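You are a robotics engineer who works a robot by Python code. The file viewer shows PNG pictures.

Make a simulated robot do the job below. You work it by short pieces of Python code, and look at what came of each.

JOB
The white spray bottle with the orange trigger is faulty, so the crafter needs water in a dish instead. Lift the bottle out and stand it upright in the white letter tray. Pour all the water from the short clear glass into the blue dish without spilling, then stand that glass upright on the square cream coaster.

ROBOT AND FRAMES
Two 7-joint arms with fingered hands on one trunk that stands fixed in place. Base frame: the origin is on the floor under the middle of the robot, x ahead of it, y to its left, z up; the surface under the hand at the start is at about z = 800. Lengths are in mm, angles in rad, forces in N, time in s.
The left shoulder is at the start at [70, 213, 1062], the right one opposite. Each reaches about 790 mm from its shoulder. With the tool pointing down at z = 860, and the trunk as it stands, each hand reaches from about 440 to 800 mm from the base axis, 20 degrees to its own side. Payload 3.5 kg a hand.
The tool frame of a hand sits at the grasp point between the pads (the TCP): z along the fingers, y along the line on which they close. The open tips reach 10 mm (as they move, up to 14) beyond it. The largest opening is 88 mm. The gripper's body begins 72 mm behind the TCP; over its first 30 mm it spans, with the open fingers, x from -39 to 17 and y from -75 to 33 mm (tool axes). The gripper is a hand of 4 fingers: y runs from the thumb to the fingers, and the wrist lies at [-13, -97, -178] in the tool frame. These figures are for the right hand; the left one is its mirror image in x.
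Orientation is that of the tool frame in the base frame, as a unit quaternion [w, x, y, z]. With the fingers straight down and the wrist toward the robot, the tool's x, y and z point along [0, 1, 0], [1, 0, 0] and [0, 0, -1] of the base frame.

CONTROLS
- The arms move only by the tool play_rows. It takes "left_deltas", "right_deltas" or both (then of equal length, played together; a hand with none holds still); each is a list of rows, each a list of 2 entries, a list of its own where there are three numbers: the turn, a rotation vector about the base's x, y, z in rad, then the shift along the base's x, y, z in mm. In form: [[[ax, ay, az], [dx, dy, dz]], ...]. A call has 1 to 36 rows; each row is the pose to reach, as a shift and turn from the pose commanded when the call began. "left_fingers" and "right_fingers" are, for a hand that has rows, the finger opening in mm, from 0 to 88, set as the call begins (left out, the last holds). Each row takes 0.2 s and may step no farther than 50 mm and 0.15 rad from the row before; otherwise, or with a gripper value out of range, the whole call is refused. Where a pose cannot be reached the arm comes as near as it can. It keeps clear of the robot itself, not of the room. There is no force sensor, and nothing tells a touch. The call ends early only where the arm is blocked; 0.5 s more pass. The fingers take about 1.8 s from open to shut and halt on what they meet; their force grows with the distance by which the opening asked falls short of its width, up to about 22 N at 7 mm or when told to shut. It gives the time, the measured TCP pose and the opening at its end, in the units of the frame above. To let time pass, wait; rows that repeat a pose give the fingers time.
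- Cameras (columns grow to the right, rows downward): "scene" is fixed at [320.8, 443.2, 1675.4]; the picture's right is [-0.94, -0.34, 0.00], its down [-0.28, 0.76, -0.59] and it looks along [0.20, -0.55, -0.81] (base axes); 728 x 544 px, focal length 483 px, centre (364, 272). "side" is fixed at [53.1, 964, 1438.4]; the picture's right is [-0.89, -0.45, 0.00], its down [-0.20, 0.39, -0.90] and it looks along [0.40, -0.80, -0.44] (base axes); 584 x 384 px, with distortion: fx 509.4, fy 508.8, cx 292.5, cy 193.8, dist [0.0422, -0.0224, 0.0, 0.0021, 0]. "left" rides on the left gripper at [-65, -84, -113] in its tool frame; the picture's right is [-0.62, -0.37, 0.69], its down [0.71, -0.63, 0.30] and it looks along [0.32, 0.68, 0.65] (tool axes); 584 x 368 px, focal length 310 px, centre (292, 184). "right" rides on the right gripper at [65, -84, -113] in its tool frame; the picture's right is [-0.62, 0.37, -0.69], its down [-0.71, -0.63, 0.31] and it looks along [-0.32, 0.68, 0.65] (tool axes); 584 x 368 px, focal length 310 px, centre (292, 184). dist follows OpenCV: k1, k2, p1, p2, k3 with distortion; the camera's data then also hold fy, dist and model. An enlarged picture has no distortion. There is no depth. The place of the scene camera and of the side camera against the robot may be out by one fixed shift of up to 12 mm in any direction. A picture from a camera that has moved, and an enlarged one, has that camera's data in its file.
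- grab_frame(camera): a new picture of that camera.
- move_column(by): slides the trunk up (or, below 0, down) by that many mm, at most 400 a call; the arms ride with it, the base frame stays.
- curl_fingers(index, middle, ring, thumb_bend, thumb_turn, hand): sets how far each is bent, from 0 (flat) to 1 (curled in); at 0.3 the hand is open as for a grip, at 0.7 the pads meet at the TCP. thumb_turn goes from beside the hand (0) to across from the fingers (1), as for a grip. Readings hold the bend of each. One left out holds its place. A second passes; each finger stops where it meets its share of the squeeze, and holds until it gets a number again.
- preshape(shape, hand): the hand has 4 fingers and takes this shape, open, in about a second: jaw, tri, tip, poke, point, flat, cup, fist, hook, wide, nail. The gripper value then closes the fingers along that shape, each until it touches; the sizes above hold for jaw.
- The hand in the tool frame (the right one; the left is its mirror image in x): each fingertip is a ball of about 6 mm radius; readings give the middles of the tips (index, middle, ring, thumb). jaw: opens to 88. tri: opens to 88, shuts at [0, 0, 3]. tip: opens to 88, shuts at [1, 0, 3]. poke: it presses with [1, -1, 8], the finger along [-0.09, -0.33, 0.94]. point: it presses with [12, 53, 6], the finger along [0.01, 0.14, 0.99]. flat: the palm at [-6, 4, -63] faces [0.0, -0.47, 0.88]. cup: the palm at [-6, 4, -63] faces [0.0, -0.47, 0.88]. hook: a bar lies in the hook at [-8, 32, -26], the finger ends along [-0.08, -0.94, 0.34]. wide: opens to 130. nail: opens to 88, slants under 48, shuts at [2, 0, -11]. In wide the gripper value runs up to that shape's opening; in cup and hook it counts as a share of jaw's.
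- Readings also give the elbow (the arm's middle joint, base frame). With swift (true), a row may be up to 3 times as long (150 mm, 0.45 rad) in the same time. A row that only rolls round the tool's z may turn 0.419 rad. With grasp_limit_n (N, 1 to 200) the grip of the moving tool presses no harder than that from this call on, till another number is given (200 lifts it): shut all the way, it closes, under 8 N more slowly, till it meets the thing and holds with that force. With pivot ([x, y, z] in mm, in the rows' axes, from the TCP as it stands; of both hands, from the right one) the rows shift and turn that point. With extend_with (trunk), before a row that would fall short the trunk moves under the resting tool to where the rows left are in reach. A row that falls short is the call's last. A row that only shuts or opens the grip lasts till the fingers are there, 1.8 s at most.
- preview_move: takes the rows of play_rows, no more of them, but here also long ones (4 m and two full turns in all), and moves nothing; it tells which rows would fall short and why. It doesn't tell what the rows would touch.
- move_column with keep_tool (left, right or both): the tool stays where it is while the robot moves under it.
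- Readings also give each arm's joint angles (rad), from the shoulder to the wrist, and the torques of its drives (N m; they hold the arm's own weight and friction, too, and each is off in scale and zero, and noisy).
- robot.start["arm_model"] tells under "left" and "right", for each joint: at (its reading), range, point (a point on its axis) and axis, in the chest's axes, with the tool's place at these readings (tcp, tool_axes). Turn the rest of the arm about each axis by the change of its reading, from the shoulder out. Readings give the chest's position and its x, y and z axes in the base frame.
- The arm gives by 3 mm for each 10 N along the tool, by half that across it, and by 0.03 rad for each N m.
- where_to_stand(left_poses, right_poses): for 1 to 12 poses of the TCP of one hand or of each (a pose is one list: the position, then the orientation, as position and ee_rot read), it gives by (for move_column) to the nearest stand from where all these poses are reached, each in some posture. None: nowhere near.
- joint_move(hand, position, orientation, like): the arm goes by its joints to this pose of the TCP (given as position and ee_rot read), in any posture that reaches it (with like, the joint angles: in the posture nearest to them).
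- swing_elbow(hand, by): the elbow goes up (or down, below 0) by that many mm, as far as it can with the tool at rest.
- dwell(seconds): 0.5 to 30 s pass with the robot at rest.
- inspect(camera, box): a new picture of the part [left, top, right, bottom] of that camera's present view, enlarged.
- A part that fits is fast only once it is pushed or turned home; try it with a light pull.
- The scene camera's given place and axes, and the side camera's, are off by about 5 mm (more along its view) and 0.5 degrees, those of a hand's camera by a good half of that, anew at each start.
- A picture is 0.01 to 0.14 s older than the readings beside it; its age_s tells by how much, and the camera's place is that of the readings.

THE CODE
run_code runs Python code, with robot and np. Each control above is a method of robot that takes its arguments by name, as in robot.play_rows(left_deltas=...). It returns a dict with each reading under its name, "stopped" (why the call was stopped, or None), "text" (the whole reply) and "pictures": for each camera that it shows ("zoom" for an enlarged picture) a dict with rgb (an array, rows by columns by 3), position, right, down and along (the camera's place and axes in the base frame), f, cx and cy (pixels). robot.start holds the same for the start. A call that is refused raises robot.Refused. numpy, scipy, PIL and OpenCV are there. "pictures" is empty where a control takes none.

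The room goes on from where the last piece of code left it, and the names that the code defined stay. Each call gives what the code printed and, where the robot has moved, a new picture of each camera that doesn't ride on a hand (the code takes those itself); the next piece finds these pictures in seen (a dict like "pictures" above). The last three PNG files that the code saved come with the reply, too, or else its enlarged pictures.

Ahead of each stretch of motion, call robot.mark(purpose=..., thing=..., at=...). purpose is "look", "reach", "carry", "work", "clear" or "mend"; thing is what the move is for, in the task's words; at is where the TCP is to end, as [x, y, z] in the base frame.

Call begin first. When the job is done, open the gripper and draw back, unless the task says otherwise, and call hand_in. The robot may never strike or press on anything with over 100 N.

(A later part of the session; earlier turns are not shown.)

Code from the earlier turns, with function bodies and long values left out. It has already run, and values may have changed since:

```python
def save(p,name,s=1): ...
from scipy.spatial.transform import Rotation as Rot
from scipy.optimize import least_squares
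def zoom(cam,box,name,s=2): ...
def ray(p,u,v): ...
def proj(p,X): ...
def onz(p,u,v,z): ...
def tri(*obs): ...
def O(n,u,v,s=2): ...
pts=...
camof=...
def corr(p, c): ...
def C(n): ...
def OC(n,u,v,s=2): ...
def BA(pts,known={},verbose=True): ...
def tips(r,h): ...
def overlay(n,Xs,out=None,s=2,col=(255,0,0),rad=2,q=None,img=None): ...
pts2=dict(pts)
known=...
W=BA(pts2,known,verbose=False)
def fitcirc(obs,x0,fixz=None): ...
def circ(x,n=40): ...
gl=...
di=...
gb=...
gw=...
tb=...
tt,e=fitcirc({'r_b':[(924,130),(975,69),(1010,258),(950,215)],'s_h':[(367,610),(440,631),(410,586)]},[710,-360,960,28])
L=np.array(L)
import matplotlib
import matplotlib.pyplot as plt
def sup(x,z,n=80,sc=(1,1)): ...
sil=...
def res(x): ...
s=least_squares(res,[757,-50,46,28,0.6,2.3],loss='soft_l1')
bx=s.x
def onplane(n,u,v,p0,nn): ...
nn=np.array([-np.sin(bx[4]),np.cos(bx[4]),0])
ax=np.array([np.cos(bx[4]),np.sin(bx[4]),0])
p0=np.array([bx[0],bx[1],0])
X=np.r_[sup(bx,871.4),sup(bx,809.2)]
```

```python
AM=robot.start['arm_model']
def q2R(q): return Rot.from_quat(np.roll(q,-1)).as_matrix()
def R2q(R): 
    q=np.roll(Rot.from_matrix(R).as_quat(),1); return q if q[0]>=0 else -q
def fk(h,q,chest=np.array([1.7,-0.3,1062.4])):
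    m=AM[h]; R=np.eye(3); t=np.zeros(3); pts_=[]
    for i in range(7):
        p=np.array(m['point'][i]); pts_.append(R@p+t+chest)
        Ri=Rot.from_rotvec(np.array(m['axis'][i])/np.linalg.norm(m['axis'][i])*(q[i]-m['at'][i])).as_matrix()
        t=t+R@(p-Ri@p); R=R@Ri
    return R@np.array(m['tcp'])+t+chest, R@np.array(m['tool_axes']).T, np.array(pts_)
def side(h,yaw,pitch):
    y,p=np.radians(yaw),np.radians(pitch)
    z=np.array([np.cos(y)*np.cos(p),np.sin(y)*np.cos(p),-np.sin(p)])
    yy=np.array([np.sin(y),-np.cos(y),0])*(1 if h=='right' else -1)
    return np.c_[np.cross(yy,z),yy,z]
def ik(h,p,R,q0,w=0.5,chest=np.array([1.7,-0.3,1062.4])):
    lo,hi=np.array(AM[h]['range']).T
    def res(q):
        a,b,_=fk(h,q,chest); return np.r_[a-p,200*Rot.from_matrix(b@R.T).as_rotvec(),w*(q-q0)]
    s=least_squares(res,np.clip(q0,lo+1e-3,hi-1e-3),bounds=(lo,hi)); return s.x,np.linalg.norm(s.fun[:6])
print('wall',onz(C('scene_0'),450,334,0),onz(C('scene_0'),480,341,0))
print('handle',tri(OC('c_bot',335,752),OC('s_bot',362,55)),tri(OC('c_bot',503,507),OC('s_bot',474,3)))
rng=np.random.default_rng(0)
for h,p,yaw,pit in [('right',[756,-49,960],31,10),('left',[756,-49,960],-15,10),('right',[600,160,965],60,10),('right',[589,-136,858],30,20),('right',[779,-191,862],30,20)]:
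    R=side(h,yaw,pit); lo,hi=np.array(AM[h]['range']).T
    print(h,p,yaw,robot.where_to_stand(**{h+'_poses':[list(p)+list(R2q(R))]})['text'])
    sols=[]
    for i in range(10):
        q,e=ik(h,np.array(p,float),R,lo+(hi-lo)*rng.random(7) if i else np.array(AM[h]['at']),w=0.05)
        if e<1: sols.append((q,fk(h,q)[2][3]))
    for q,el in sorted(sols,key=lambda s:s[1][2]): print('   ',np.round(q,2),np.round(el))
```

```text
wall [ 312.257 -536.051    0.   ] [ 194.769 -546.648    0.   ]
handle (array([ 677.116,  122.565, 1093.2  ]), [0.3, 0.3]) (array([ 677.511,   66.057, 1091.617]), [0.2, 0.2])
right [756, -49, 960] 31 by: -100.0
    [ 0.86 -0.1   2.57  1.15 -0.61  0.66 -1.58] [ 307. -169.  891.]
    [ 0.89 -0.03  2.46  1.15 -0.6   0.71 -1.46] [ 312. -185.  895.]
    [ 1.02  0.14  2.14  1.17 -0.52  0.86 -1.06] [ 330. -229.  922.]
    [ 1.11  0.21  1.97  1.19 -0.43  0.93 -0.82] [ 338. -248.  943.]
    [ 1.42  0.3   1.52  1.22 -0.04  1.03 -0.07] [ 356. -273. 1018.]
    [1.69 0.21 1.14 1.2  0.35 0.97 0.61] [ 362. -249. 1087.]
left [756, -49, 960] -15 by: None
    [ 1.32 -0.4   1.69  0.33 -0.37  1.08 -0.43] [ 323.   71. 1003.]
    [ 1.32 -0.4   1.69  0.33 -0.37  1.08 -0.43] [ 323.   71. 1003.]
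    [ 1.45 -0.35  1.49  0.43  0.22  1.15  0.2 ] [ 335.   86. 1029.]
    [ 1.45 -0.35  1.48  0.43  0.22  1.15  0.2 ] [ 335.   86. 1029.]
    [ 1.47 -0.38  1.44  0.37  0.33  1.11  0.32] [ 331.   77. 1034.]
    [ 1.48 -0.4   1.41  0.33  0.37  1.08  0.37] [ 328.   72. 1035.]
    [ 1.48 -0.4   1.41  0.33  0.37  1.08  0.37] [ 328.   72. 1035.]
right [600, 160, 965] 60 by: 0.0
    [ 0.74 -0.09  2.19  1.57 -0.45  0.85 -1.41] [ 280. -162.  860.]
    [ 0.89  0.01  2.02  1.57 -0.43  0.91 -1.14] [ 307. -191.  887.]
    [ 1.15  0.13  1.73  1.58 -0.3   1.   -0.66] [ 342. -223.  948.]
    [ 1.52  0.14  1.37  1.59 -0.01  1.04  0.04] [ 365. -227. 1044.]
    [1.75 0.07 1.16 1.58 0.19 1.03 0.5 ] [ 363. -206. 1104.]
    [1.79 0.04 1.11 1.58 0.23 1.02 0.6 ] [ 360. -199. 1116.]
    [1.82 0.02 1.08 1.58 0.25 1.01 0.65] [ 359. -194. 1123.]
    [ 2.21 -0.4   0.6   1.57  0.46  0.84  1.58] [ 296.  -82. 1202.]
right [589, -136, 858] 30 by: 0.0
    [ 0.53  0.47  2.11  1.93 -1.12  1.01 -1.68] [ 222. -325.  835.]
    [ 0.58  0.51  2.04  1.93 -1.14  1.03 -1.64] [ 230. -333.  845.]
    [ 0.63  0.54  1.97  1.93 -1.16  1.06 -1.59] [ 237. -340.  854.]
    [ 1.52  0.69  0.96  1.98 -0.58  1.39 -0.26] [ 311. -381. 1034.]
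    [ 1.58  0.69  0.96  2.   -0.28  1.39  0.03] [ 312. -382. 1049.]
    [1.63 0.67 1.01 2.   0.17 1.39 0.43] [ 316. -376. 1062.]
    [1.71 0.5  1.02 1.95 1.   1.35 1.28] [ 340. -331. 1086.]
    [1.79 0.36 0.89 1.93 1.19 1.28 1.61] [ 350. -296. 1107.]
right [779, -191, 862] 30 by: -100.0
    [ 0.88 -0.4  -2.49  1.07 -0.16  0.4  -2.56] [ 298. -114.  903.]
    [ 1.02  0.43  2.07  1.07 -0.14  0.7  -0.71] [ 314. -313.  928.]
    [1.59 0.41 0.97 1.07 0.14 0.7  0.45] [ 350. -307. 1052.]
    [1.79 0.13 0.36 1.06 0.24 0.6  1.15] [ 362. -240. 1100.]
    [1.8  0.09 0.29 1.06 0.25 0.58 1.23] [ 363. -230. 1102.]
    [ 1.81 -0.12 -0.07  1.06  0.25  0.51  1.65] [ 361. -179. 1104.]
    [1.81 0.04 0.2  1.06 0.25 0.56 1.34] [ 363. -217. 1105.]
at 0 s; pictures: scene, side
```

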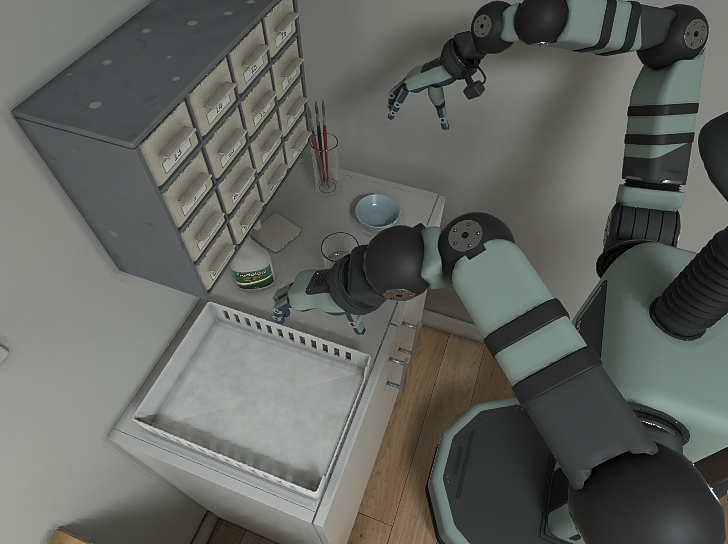

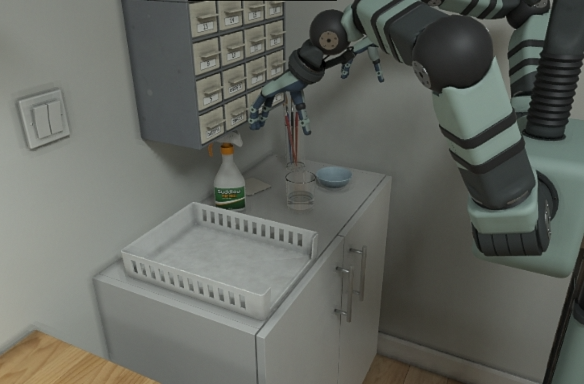

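```python
from scipy.interpolate import CubicSpline, PchipInterpolator
from scipy.spatial.transform import RotationSpline, Slerp
CMD={h:(np.array(robot.start[h+'_position'],float),q2R(robot.start[h+'_ee_rot'])) for h in('left','right')}
LAST=[robot.start]
def dense(wps,n=600):
    ps=np.array([w[0] for w in wps],float); Rs=Rot.from_matrix(np.array([w[1] for w in wps]))
    d=[max(np.linalg.norm(ps[i+1]-ps[i]),300*(Rs[i+1]*Rs[i].inv()).magnitude(),1e-3) for i in range(len(wps)-1)]
    s=np.r_[0,np.cumsum(d)]; ss=np.linspace(0,s[-1],n)
    if len(wps)==2: return ps[0]+np.outer(ss/s[-1],ps[1]-ps[0]),Slerp(s,Rs)(ss)
    rv=(Rs*Rs[len(wps)//2].inv()).as_rotvec()
    return PchipInterpolator(s,ps)(ss),Rot.from_rotvec(PchipInterpolator(s,rv)(ss))*Rs[len(wps)//2]
def timed(pp,RR,v=35,w=0.12,ramp=(2.5,2.5)):
    c=np.r_[0,np.cumsum(np.maximum(np.linalg.norm(np.diff(pp,axis=0),axis=1)/v,(RR[1:]*RR[:-1].inv()).magnitude()/w))]
    n=int(np.ceil(c[-1]+(ramp[0]+ramp[1])/2)); n=max(n,2)
    t=np.linspace(0,n,n*50+1); vel=np.minimum(1,np.minimum(t/max(ramp[0],1e-6),(n-t)/max(ramp[1],1e-6)))
    s=np.r_[0,np.cumsum((vel[1:]+vel[:-1])/2)]; s=s/s[-1]*c[-1]; sk=s[50::50]
    idx=np.interp(sk,c,np.arange(len(c))); sl=Slerp(np.arange(len(c)),RR)
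    return [(np.array([np.interp(i,np.arange(len(c)),pp[:,k]) for k in range(3)]),sl([i])[0].as_matrix()) for i in idx]
def path(wps,h='right',start=None,**k): return timed(*dense([start or CMD[h]]+[(np.array(p,float),R) for p,R in wps]),**k)
def rows(poses,h='right'):
    p0,R0=CMD[h]; return [[Rot.from_matrix(R@R0.T).as_rotvec().round(5).tolist(),(p-p0).round(2).tolist()] for p,R in poses]
def show(r,h='right'):
    R=q2R(r[h+'_ee_rot'])
    print('t',r['time_s'],'stopped',r['stopped'],'\n pos',r[h+'_position'],'err',np.array(r[h+'_position'])-CMD[h][0],'rot err deg',np.degrees(Rot.from_matrix(R@CMD[h][1].T).as_rotvec()))
    for k in('grip_width','bend','fingertips','joint angles','joint torques','elbow'): print(' ',k,r[h+'_'+k])
    print('  chest',r['chest position'])
def play(poses,h='right',fingers=None,**k):
    a={h+'_deltas':rows(poses,h)}
    if fingers is not None: a[h+'_fingers']=fingers
    r=robot.play_rows(**a,**k); CMD[h]=poses[-1]; LAST[0]=r; show(r,h); 
    if r['stopped']: print(r['text'])
    return r
def prev(poses,h='right'):
    r=robot.preview_move(**{h+'_deltas':rows(poses,h)}); print(len(poses),r['text']); return r
Rb=side('right',31,12); gb_=np.array([756.3,-49.1,947.]); pre=gb_-115*Rb[:,2]
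A=path([(pre,Rb)])
r=prev(A); print(r.keys())
B=path([(pre,Rb),(gb_,Rb)],v=45,w=0.14); prev(B)
seq=[(pre,Rb),(gb_,Rb),(gb_+[0,0,12],Rb),(np.array([680,-35,959.]),side('right',40,12)),(np.array([610,-15,962.]),side('right',55,12)),(np.array([600,0,1030.]),side('right',62,12)),(np.array([600,125,1030.]),side('right',70,12)),(np.array([600,160,950.]),side('right',70,12))]
prev(seq)
```

```text
17 every row is in reach
right fingertips at the last pose, as now bent (base frame): [[687.0, -147.0, 975.0], [686.0, -149.0, 961.0], [681.0, -152.0, 948.0], [635.0, -63.0, 970.0]]
dict_keys(['stopped', 'text', 'every row is in reach', 'right fingertips at the last pose, as now bent (base frame)', 'pictures'])
19 every row is in reach
right fingertips at the last pose, as now bent (base frame): [[784.0, -89.0, 951.0], [783.0, -91.0, 937.0], [778.0, -94.0, 924.0], [731.0, -5.0, 946.0]]
8 every row is in reach
right fingertips at the last pose, as now bent (base frame): [[647.0, 146.0, 954.0], [647.0, 144.0, 940.0], [645.0, 139.0, 927.0], [553.0, 179.0, 949.0]]
at 0 s; pictures: scene, side
```

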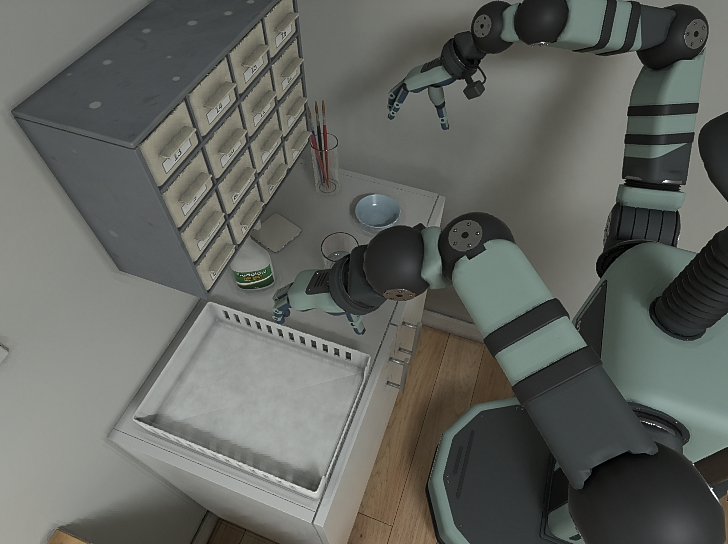

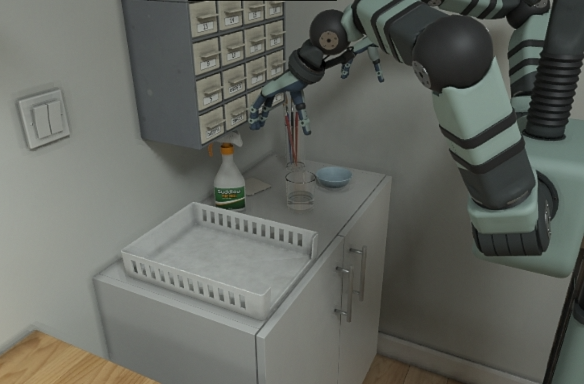

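```python
def handsph(w=88):
    a=w/2+6
    S=[(5,a,3,7),(-9,a,3,7),(-23,a,1,7),(0,-a,2,7),(8,a*.5+24,-22,9),(-9,a*.5+29,-28,9),(-28,a*.5+29,-28,9),(8,25,-62,13),(-10,25,-70,13),(-27,25,-68,13),
       (0,-a*.7-12,-18,9),(0,-a*.4-22,-45,12),(0,-35,-70,16),(-10,0,-88,29),(-10,-25,-100,30),(-13,-61,-130,45),(-13,-97,-178,45),(-13,-130,-222,52),(71,-96,-125,27),(45,-110,-150,20)]
    return np.array(S,float)
def dbox(X,lo,hi):
    d=np.maximum(np.array(lo)-X,X-np.array(hi)); return np.linalg.norm(np.maximum(d,0),axis=1)+np.minimum(d.max(1),0)
def dcyl(X,c,r,z0,z1):
    d=np.c_[np.linalg.norm(X[:,:2]-np.array(c),axis=1)-r,np.maximum(z0-X[:,2],X[:,2]-z1)]; return np.linalg.norm(np.maximum(d,0),axis=1)+np.minimum(d.max(1),0)
LS=handsph().copy(); LS[:,0]*=-1
def dleft(X):
    p,R=CMD['left']; Y=p+LS[:,:3]@R.T
    return (np.linalg.norm(X[:,None]-Y[None],axis=2)-LS[:,3]).min(1)
OB={'cab':lambda X:np.minimum(dbox(X,[690,-251,1048],[852,148,1400]),dbox(X,[675,-240,1085],[700,135,1400])),
 'counter':lambda X:dbox(X,[428,-455,0],[852,350,798.5]),
 'wall':lambda X:np.minimum(851-X[:,0],X[:,1]+550),
 'glass':lambda X:dcyl(X,gl[:2],40,798,891),
 'dish':lambda X:dcyl(X,di[:2],54,798,834),
 'tall':lambda X:np.minimum(dcyl(X,[718,-370],33,798,951),dcyl(X,[720,-370],48,950,1040)),
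 'traywall':lambda X:np.min([dbox(X,[450,61,798],[793,66,862]),dbox(X,[450,311,798],[793,316,862]),dbox(X,[788,61,798],[793,316,862]),dbox(X,[448,61,798],[453,90,862])],axis=0),
 'left':dleft}
def check(poses,w=88,held=None,skip=(),q0=None,h='right'):
    S=handsph(w); best={}
    for i,(p,R) in enumerate(poses):
        for nm,SS in(('hand',S),('held',held)):
            if SS is None: continue
            X=p+SS[:,:3]@R.T
            for k,f in OB.items():
                if k in skip: continue
                d=f(X)-SS[:,3]; j=d.argmin()
                if d[j]<best.get((nm,k),(1e9,))[0]: best[(nm,k)]=(round(float(d[j]),1),i,int(j))
    print({k:v for k,v in best.items() if v[0]<70})
def simq(poses,q0,h='right',every=3):
    q=np.array(q0,float)
    for i,(p,R) in enumerate(poses):
        q,e=ik(h,p,R,q,w=0.5)
        if i%every==0 or i==len(poses)-1: print(i,np.round(q,2),round(e,1),np.round(fk(h,q)[2][3]))
    return q
# bottle as points
bp=np.r_[sup(bx,798,24),sup(bx,840,24),sup(bx,880,24),[[bx[0]+a*ax[0]+b*nn[0],bx[1]+a*ax[1]+b*nn[1],z] for a,z in[(-40,980),(-30,1022),(0,1024),(62,1022),(62,1000),(48,950)] for b in(-14,14)]]
HB=np.c_[(bp-gb_)@Rb,np.zeros(len(bp))]
check(A); q=simq(A,robot.start['right_joint angles'])
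B=path([(gb_,Rb)],start=(pre,Rb)); check(B); q=simq(B,q)
Cc=path(seq[2:],start=(gb_,Rb)); check(Cc,28,HB); q=simq(Cc,q)
```

```text
{('hand', 'cab'): (37.5, 11, 0), ('hand', 'glass'): (54.6, 16, 9)}
0 [ 2.95  0.66  0.64  1.71  1.06 -0.49 -0.64] 0.0 [ 138. -379. 1298.]
3 [ 2.86  0.77  0.71  1.85  0.94 -0.25 -0.29] 0.0 [ 153. -404. 1274.]
6 [2.71 0.81 0.75 1.98 0.8  0.09 0.07] 0.0 [ 179. -414. 1251.]
9 [2.5  0.75 0.78 2.04 0.67 0.48 0.41] 0.0 [ 223. -400. 1234.]
12 [2.24 0.59 0.84 1.98 0.64 0.85 0.79] 0.0 [ 283. -359. 1207.]
15 [1.96 0.44 1.   1.79 0.76 1.11 1.09] 0.0 [ 332. -317. 1154.]
16 [1.94 0.43 1.01 1.78 0.77 1.13 1.1 ] 0.0 [ 335. -313. 1148.]
{('hand', 'cab'): (46.8, 5, 18), ('hand', 'wall'): (58.5, 5, 0), ('hand', 'glass'): (33.3, 3, 15)}
0 [1.93 0.41 1.01 1.75 0.75 1.12 1.09] 0.0 [ 337. -308. 1148.]
3 [1.84 0.18 0.93 1.33 0.56 0.94 0.98] 0.0 [ 358. -242. 1125.]
5 [1.79 0.1  0.92 1.16 0.51 0.87 0.94] 0.0 [ 362. -219. 1111.]
{('hand', 'cab'): (43.1, 0, 18), ('hand', 'glass'): (40.5, 0, 15), ('hand', 'traywall'): (57.3, 15, 15), ('hand', 'left'): (59.2, 12, 18), ('held', 'cab'): (12.0, 1, 76), ('held', 'counter'): (2.5, 15, 0), ('held', 'wall'): (34.3, 0, 78), ('held', 'glass'): (41.6, 5, 14), ('held', 'traywall'): (19.0, 8, 1), ('held', 'left'): (53.6, 11, 77)}
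0 [1.8  0.1  0.93 1.16 0.52 0.86 0.94] 0.0 [ 361. -220. 1115.]
3 [1.96 0.26 0.86 1.65 0.45 1.01 0.97] 0.0 [ 345. -266. 1157.]
6 [ 2.22  0.29  0.56  1.95 -0.11  0.91  0.73] 0.0 [ 312. -282. 1218.]
9 [ 2.28  0.22  0.66  1.86 -0.06  0.73  0.77] 0.0 [ 305. -259. 1236.]
12 [ 2.15 -0.    0.78  1.65  0.06  0.73  0.86] 0.0 [ 327. -191. 1208.]
15 [ 2.02 -0.09  0.71  1.57 -0.03  0.81  0.82] 0.0 [ 342. -167. 1170.]
at 0 s; pictures: none, as the robot has not moved
```

```python
robot.mark(purpose='reach',thing='white spray bottle',at=gb_.tolist())
r=play(A,fingers=70)
def grab(cam,name,s=2):
    p=robot.grab_frame(camera=cam)['pictures'][cam]; camof[name]=cam; save(p,name,s); return p
grab('right','r1')
Y=np.r_[sup(bx,871.4,40),sup(bx,809.2,40),circ([bx[0],bx[1],959.5,16.5],16),circ([bx[0],bx[1],978,16.5],16),circ([bx[0],bx[1],934,14],16),tips(r,'right')]
overlay('r1',Y,rad=1.5)
```

```text
t 4.6 stopped None 
 pos [660.0, -106.9, 969.7] err [ 0.12   0.135 -1.21 ] rot err deg [-0.136  0.011 -0.049]
  grip_width 69.6
  bend [0.38, 0.39, 0.38, 0.39, 0.98]
  fingertips [[4.7, 41.1, 4.2], [-8.4, 40.7, 2.7], [-22.9, 42.0, 0.9], [0.3, -41.3, 3.4]]
  joint angles [1.915, 0.452, 1.063, 1.791, 0.798, 1.154, 1.084]
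  joint torques [13.46, 0.37, 5.82, -1.44, -0.29, 0.65, 0.02]
  elbow [337.8, -318.0, 1141.1]
  chest [3.9, 0.1, 1062.4]
at 5 s; pictures: scene, side, r1.png, r1_ov.png
```

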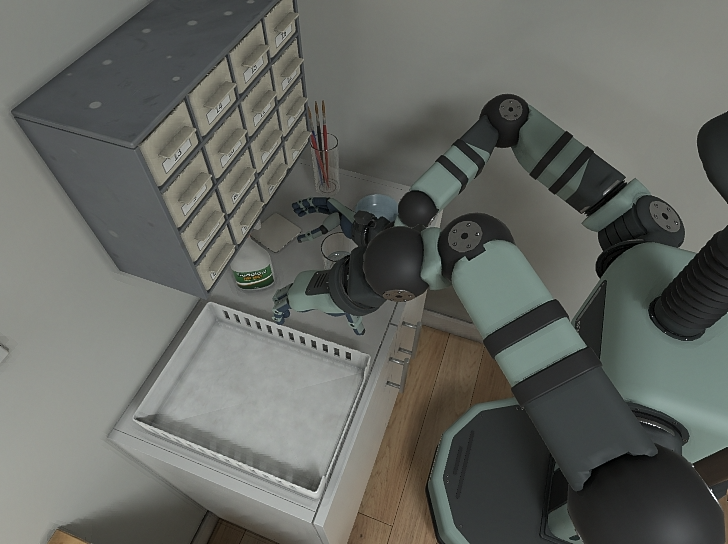

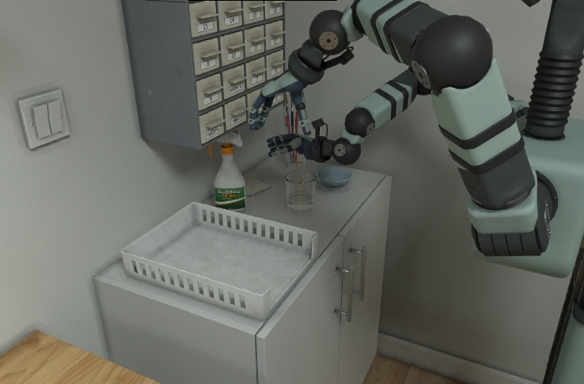

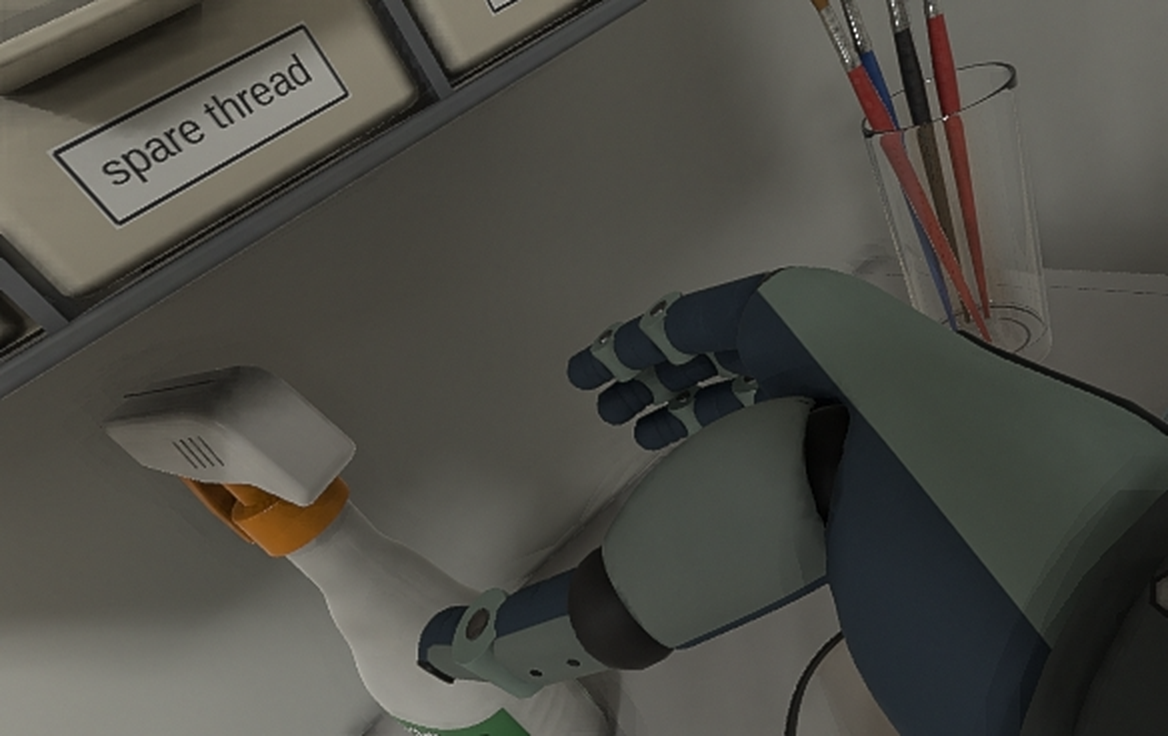

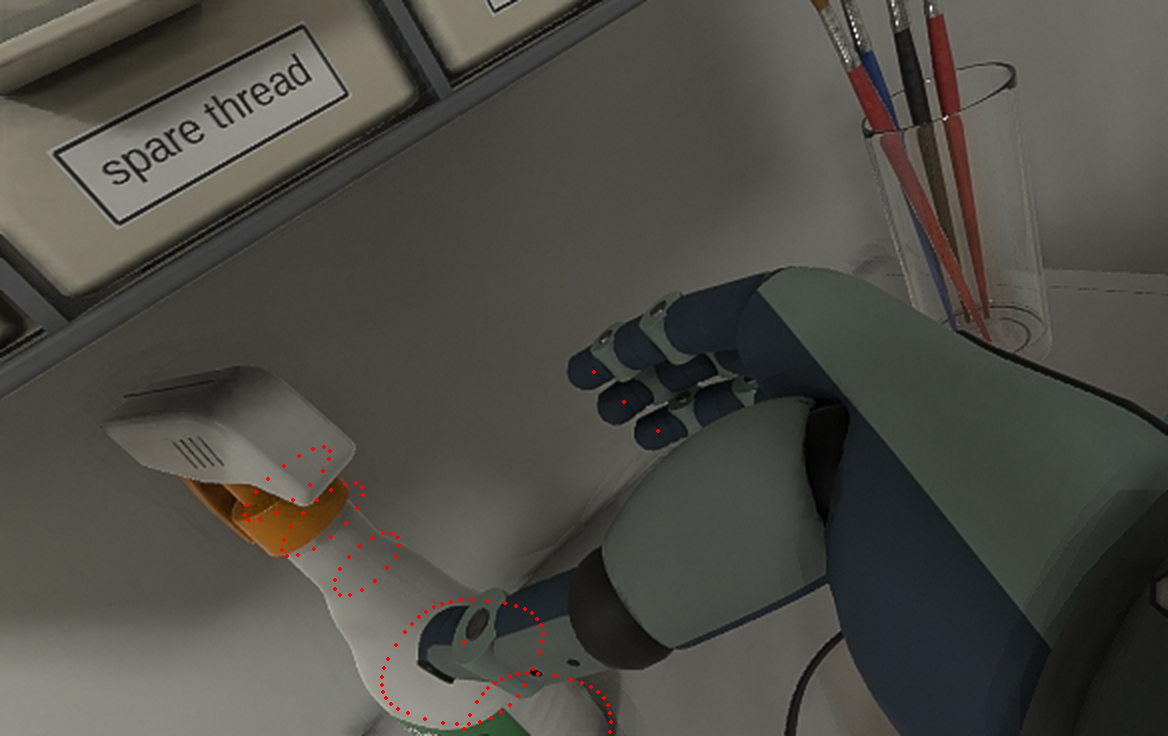

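```python
zoom('side',[200,110,320,190],'s_1'); camof['s_1']='side'
zoom('scene',[230,175,350,265],'c_1'); camof['c_1']='scene'
zoom('right',[30,160,330,368],'r1z'); camof['r1z']='right'
T1=tips(r,'right')
import os
overlay('s_1',T1,out='s_1',rad=1.5);overlay('c_1',T1,out='c_1',rad=1.5);None
```

```text
s_1 (385, 584, 3) 2451.2 448.2 403.2
c_1 (544, 728, 3) 2920.3 811.3 586.3
r1z (368, 584, 3) 549.0 490.2 42.5
at 5 s; pictures: r1z.png, s_1.png, c_1.png
```

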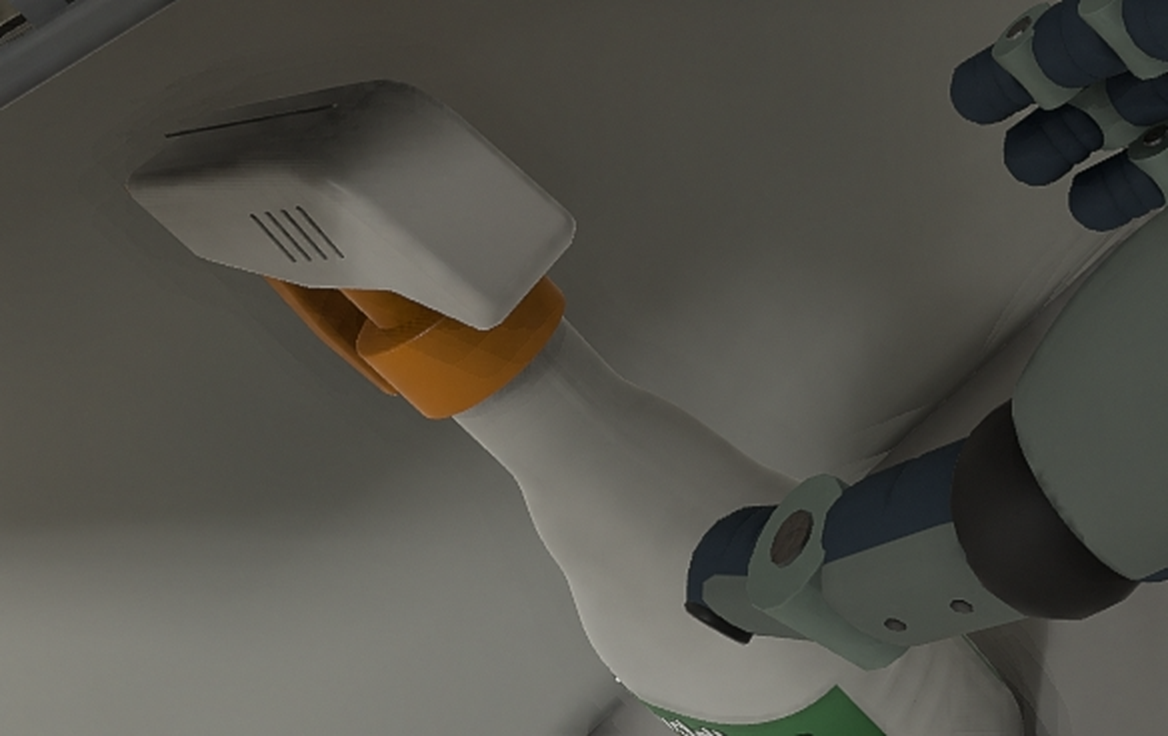

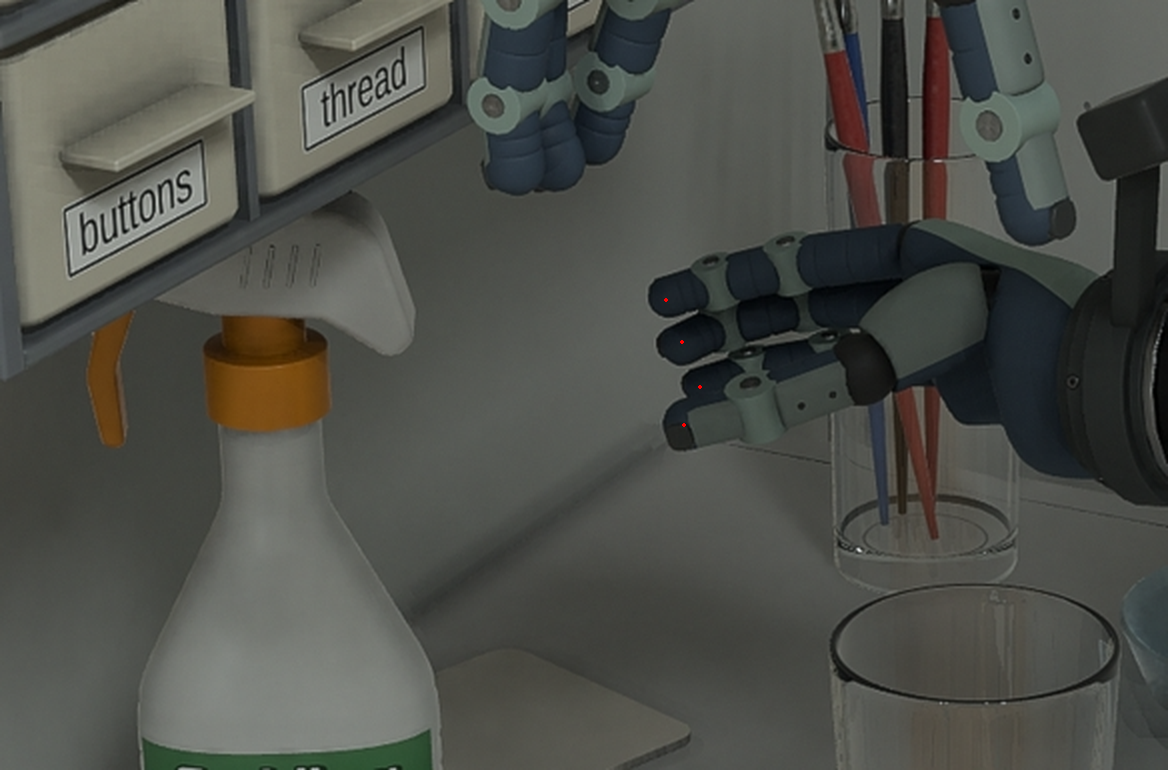

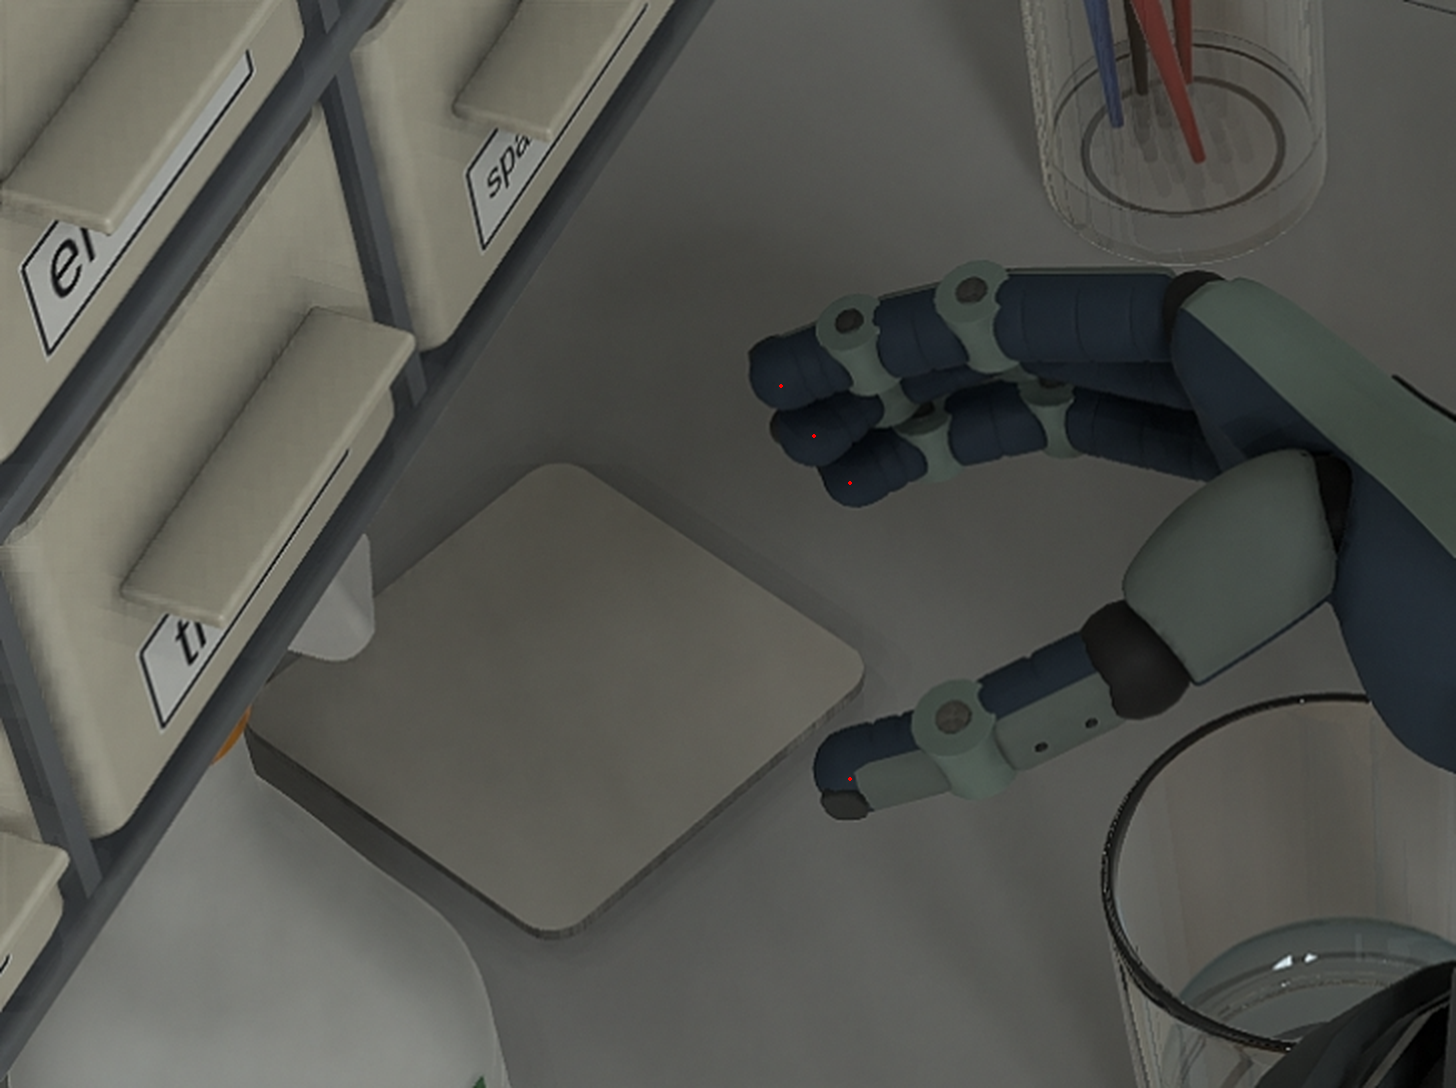

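```python
pts2['redtip']=pts['redtip']+[('r1',988,340),('s_1',935,539),('c_1',1200,161)]
pts2['label_tr']=pts['label_tr']+[('r1z',836,685),('s_1',431,729)]
pts2.update({'sp_tl':[('c_1',468,173),('r1',52,154)],'sp_bl':[('c_1',483,250),('r1',119,226)],
 'vent_b':[('r1z',342,257),('s_1',313,285)],'vent_t':[('r1z',299,208),('s_1',319,245)],
 'r1in':[('s_1',668,296),('c_1',783,376),('r1z',985,91)],'r1mi':[('s_1',680,343),('c_1',813,432),('r1z',1037,152)],'r1ri':[('s_1',702,388),('c_1',854,474),('r1z',1102,198)],'r1th':[('s_1',686,421),('c_1',848,770)],
 'thjoint':[('s_1',750,383),('c_1',953,716),('r1z',793,538)],'thscrew1':[('s_1',801,406),('c_1',1041,747),('r1z',895,624)],'thscrew2':[('s_1',832,394),('c_1',1091,722),('r1z',961,606)],
 'injoint':[('s_1',712,261),('c_1',848,320),('r1z',1018,27)]})
known.update({'r1in':(T1[0],1.2),'r1mi':(T1[1],1.2),'r1ri':(T1[2],1.2),'r1th':(T1[3],1.2)})
W=BA(pts2,known)
for k in known: print(k,W[k]-known[k][0])
print('collar bottom',tri(OC('r1z',497,357),OC('s_1',269,408)))
print('neck bottom',tri(OC('r1z',568,428),OC('s_1',274,494)))
```

```text
scene [-8.672 -2.61  -3.3  ] [ 0.118  0.356 -0.207]
side [-8.455 -1.924 -2.838] [-0.039  0.001  0.143]
left [0.065 2.96  7.545] [-0.029 -0.184 -0.036]
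right [ 1.215  0.273 -0.936] [ 0.224  0.098 -0.515]
shift [7.234 3.022 2.709] cost 27.4880385466232
co_near [ 753.362 -134.484  802.261] [0.5, 0.3, 0.6, 0.1]
co_right [ 726.145 -217.72   800.932] [0.8, 0.6, 0.4]
co_far [ 805.585 -244.904  802.072] [0.6, 0.7, 0.4]
cab_ll [ 692.203  148.24  1049.316] [1.2, 0.1, 1.1]
label_tr [715.802 -55.161 873.037] [0.3, 0.3, 0.3, 0.4, 0.4, 0.2]
label_br [716.323 -55.145 810.877] [0.4, 0.2, 0.1, 0.3]
ctr_corner [ 450.077 -452.288  799.517] [0.2, 0.2]
tray_far [791.859  64.604 862.487] [0.2, 0.4, 0.4]
tray_farL [791.021 315.313 861.592] [0.4, 0.3, 0.6]
tray_nearR [451.352  64.715 862.365] [0.1, 0.1]
tray_nearL [450.709 314.943 862.139] [1.1, 1.1]
redtip [ 712.148 -359.788  814.078] [0.0, 0.5, 1.1, 0.6, 0.1, 0.1]
ctr_cornerL [449.876 349.651 796.436] [0.2, 0.2]
ctr_backL [851.077 348.607 795.758] [0.6, 0.6]
trig [789.908 -21.057 955.107] [0.2, 0.2]
tray_floorfar [784.703  72.581 806.463] [0.6, 0.3, 0.5]
rth [ 436.072 -279.921 1132.239] [0.5, 0.5]
rin [ 536.152 -275.898 1131.749] [1.1, 0.3, 1.0]
lth [ 436.176  159.374 1131.396] [0.1, 0.1]
lri [ 537.45   181.763 1133.214] [0.2, 0.2]
lmi [ 536.805  167.98  1129.817] [0.4, 0.4]
lin [ 535.523  153.551 1130.967] [0.5, 0.5]
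rmi [ 536.863 -290.049 1131.217] 
rri [ 537.092 -303.676 1134.807] 
sp_tl [ 690.917  -70.714 1082.282] [0.1, 0.1]
sp_bl [ 691.25   -70.887 1066.485] [0.1, 0.1]
vent_b [ 737.752  -43.223 1001.363] [0.0, 0.0]
vent_t [ 735.917  -44.314 1012.494] [0.1, 0.1]
r1in [ 685.957 -139.488  974.736] [0.1, 0.1, 0.2]
r1mi [ 682.753 -140.789  961.23 ] [0.2, 0.2, 0.3]
r1ri [ 678.848 -145.258  947.505] [0.2, 0.3, 0.2]
r1th [642.336 -69.766 970.2  ] [0.4, 0.4]
thjoint [626.625 -76.428 981.743] [0.2, 0.4, 0.2]
thscrew1 [613.274 -79.173 976.797] [0.3, 0.4, 0.2]
thscrew2 [607.002 -84.759 979.155] [0.2, 0.4, 0.2]
injoint [ 675.938 -146.046  985.017] [0.5, 0.4, 0.2]
lin [-0.977 -0.949  0.167]
lmi [-0.095  0.18   0.317]
lri [0.65  0.163 0.814]
lth [-0.624  0.574 -0.204]
rin [1.457 0.302 0.087]
rmi [0.671 0.151 0.659]
rri [1.092 0.124 1.249]
rth [ 0.275  0.679 -0.302]
r1in [0.457 0.035 1.239]
r1mi [1.056 0.576 0.23 ]
r1ri [ 0.58  -0.289  0.305]
r1th [ 0.671 -0.027  0.998]
collar bottom (array([755.766, -46.27 , 962.193]), [0.6, 0.6])
neck bottom (array([756.072, -46.076, 938.388]), [0.3, 0.3])
at 5 s; pictures: none, as the robot has not moved
```

```python
gb_=np.array([755.8,-46.8,949.])
B=path([(gb_,Rb)],v=30)
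r=play(B)
grab('right','r2')
zoom('side',[190,110,300,215],'s_2'); camof['s_2']='side'
```

```text
t 6.7 stopped None 
 pos [756.5, -45.6, 948.6] err [ 0.7  1.2 -0.4] rot err deg [-0.136  0.011 -0.049]
  grip_width 69.6
  bend [0.38, 0.39, 0.38, 0.39, 0.98]
  fingertips [[4.7, 41.1, 4.2], [-8.4, 40.7, 2.7], [-22.9, 42.0, 0.9], [0.3, -41.3, 3.4]]
  joint angles [1.794, 0.119, 0.963, 1.19, 0.525, 0.899, 0.916]
  joint torques [16.26, 1.4, 4.51, -2.66, -0.6, 0.58, 0.0]
  elbow [363.1, -225.7, 1115.5]
  chest [4.2, 0.5, 1062.4]
s_2 (385, 584, 3) 1867.9 466.0 307.1
at 7 s; pictures: scene, side, r2.png, s_2.png
```

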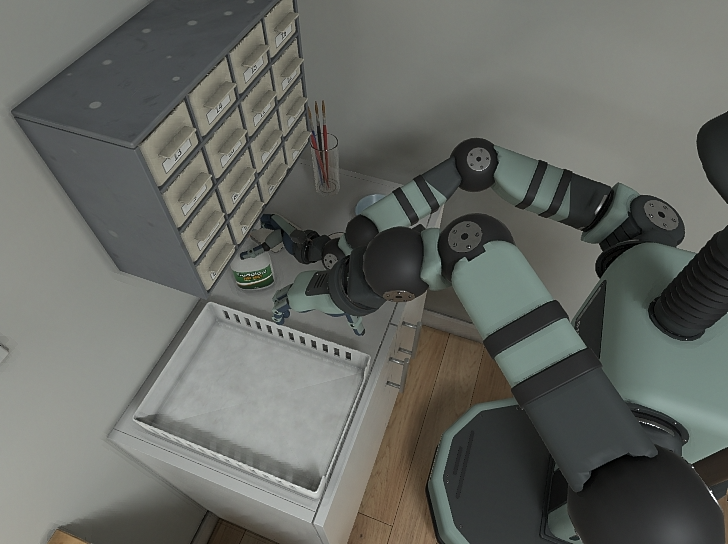

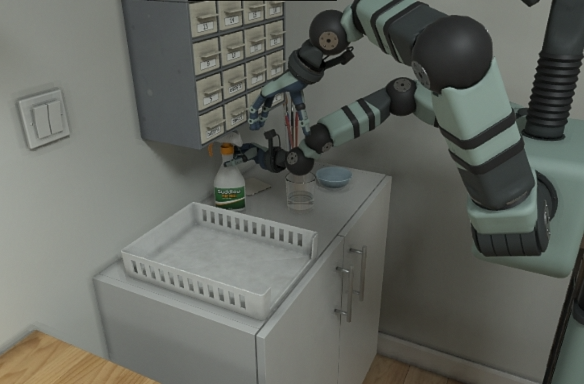

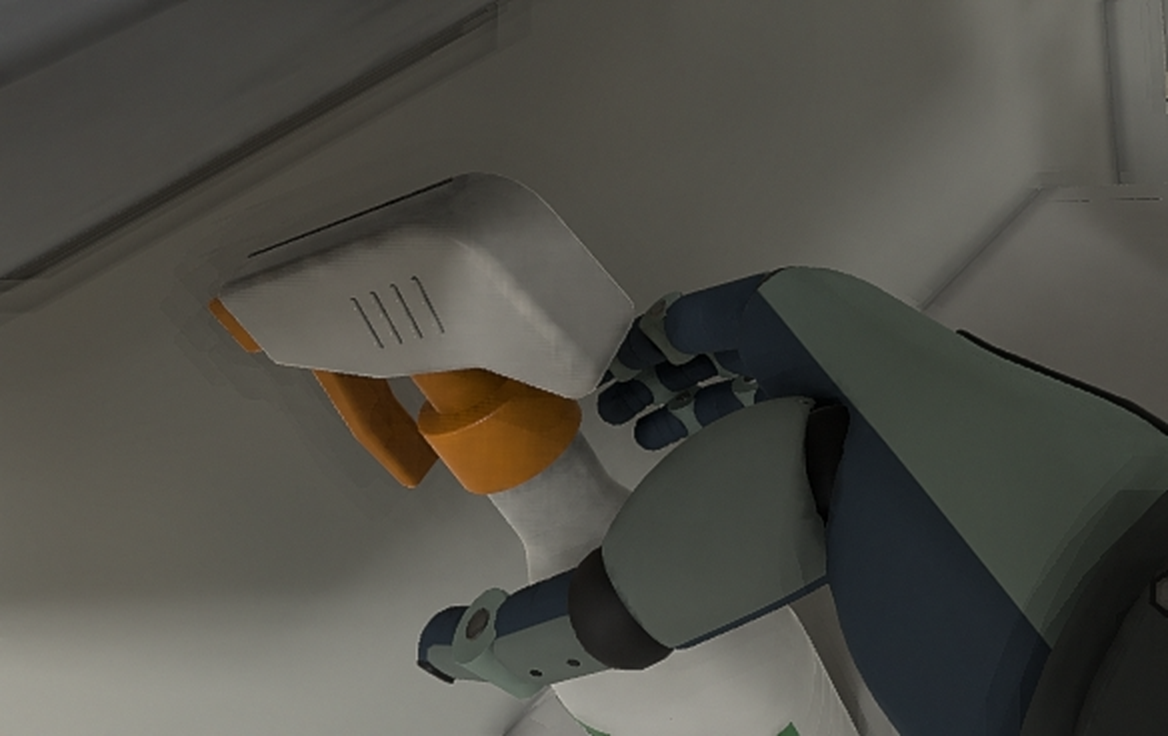

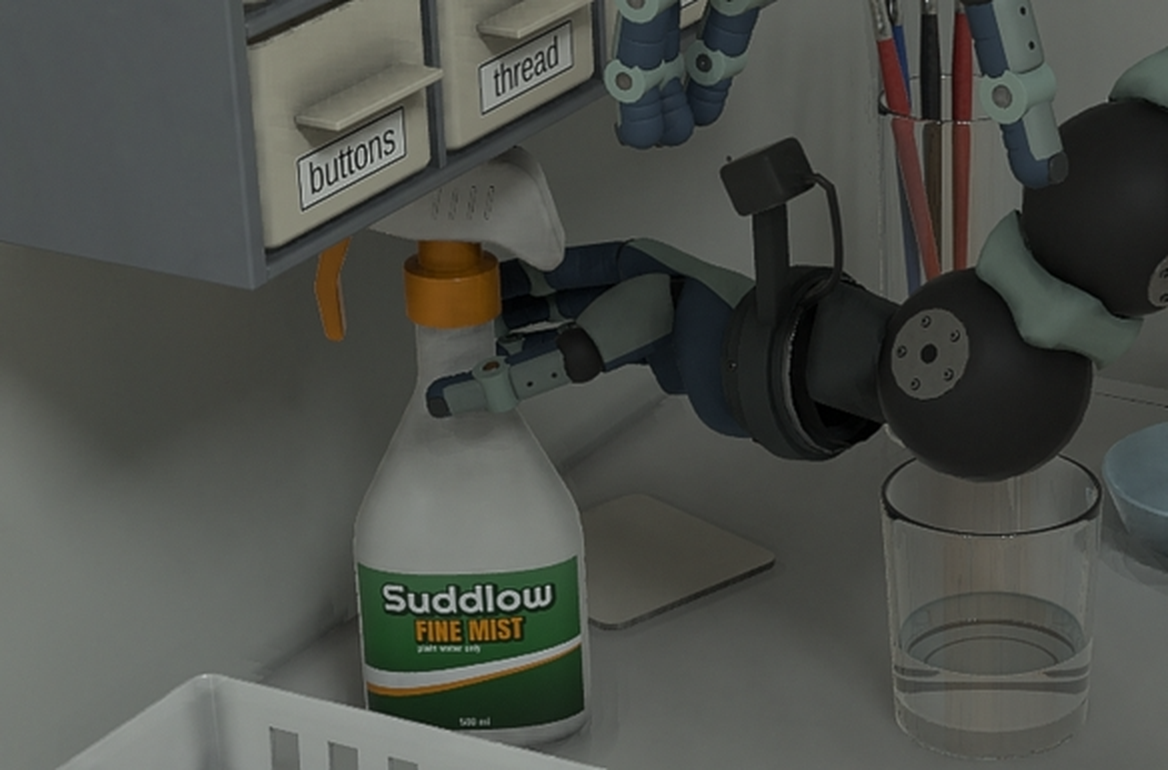

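```python
cb,e=tri(OC('r2',524,445),OC('s_1',269,408),OC('r1z',497,357)); print(cb,e)
pm=np.array(r['right_position']);Rm=q2R(r['right_ee_rot'])
print('in tool',(np.array([cb[0],cb[1],pm[2]])-pm)@Rm)
print('vent',tri(OC('r2',443,332),OC('s_1',313,285),OC('r1z',342,257)))
print('head top',onplane('r2',455,178,np.array([cb[0],cb[1],0]),nn),onplane('r2',248,256,np.array([cb[0],cb[1],0]),nn),'nozzle',onplane('r2',215,305,np.array([cb[0],cb[1],0])+7*nn,nn))
overlay('r2',np.r_[circ([cb[0],cb[1],cb[2],16.5],24),circ([cb[0],cb[1],980,16.5],24),circ([cb[0],cb[1],938,14],24),[pm]],rad=1.5);None
```

```text
[755.816 -46.462 962.189] [0.3, 0.6, 0.7]
in tool [-0.216  0.387 -1.007]
vent (array([ 737.707,  -43.265, 1001.538]), [0.3, 0.1, 0.2])
head top [ 734.202  -59.4   1023.363] [ 790.261  -25.844 1026.806] nozzle [ 797.836  -13.151 1021.144]
at 7 s; pictures: r2_ov.png
```

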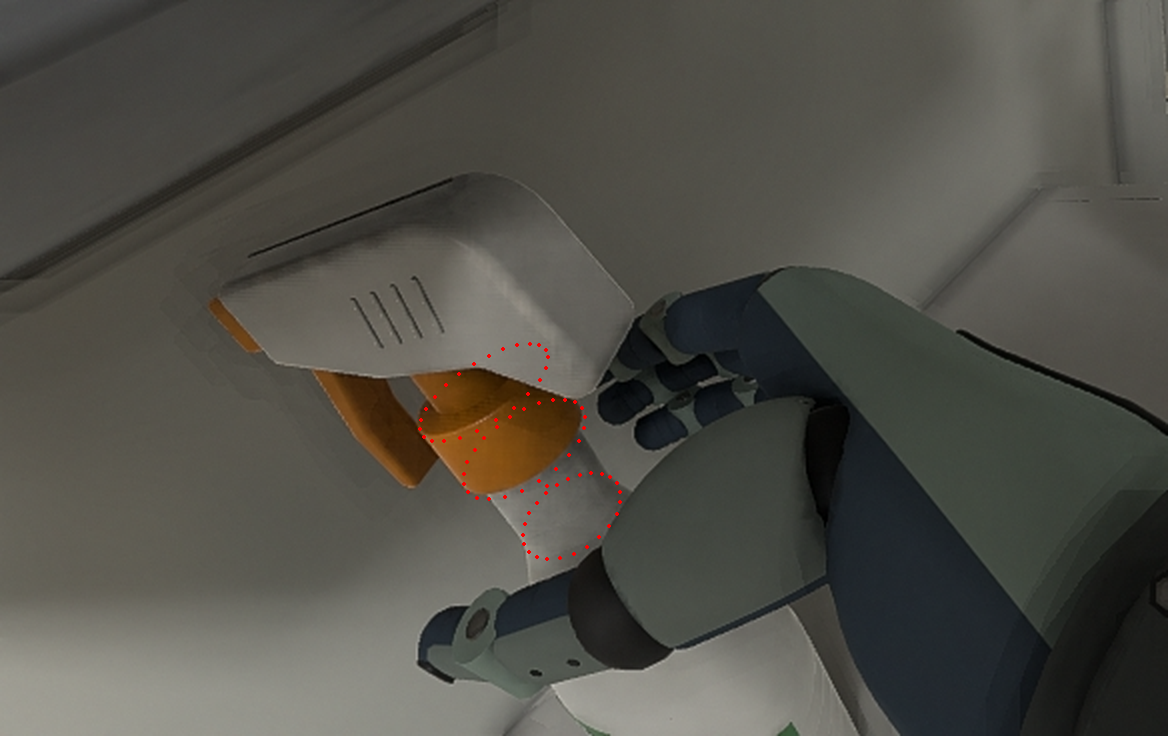

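```python
r=play([CMD['right']],fingers=0)
grab('right','r3')
zoom('side',[190,110,300,215],'s_3'); camof['s_3']='side'
```

```text
t 9.0 stopped None 
 pos [756.7, -46.0, 948.6] err [ 0.9  0.8 -0.4] rot err deg [-0.066  0.03  -0.135]
  grip_width 21.6
  bend [0.6, 0.59, 0.57, 0.6, 1.0]
  fingertips [[4.6, 15.6, 4.3], [-8.7, 18.0, 3.4], [-22.6, 20.4, -0.3], [0.0, -18.2, 2.9]]
  joint angles [1.794, 0.119, 0.963, 1.19, 0.525, 0.899, 0.916]
  joint torques [15.86, -0.08, 4.58, -2.68, -0.75, 0.48, -0.05]
  elbow [364.7, -225.2, 1110.3]
  chest [4.3, 0.4, 1062.4]
s_3 (385, 584, 3) 1867.9 466.0 307.1
at 9 s; pictures: scene, side, r3.png, s_3.png
```

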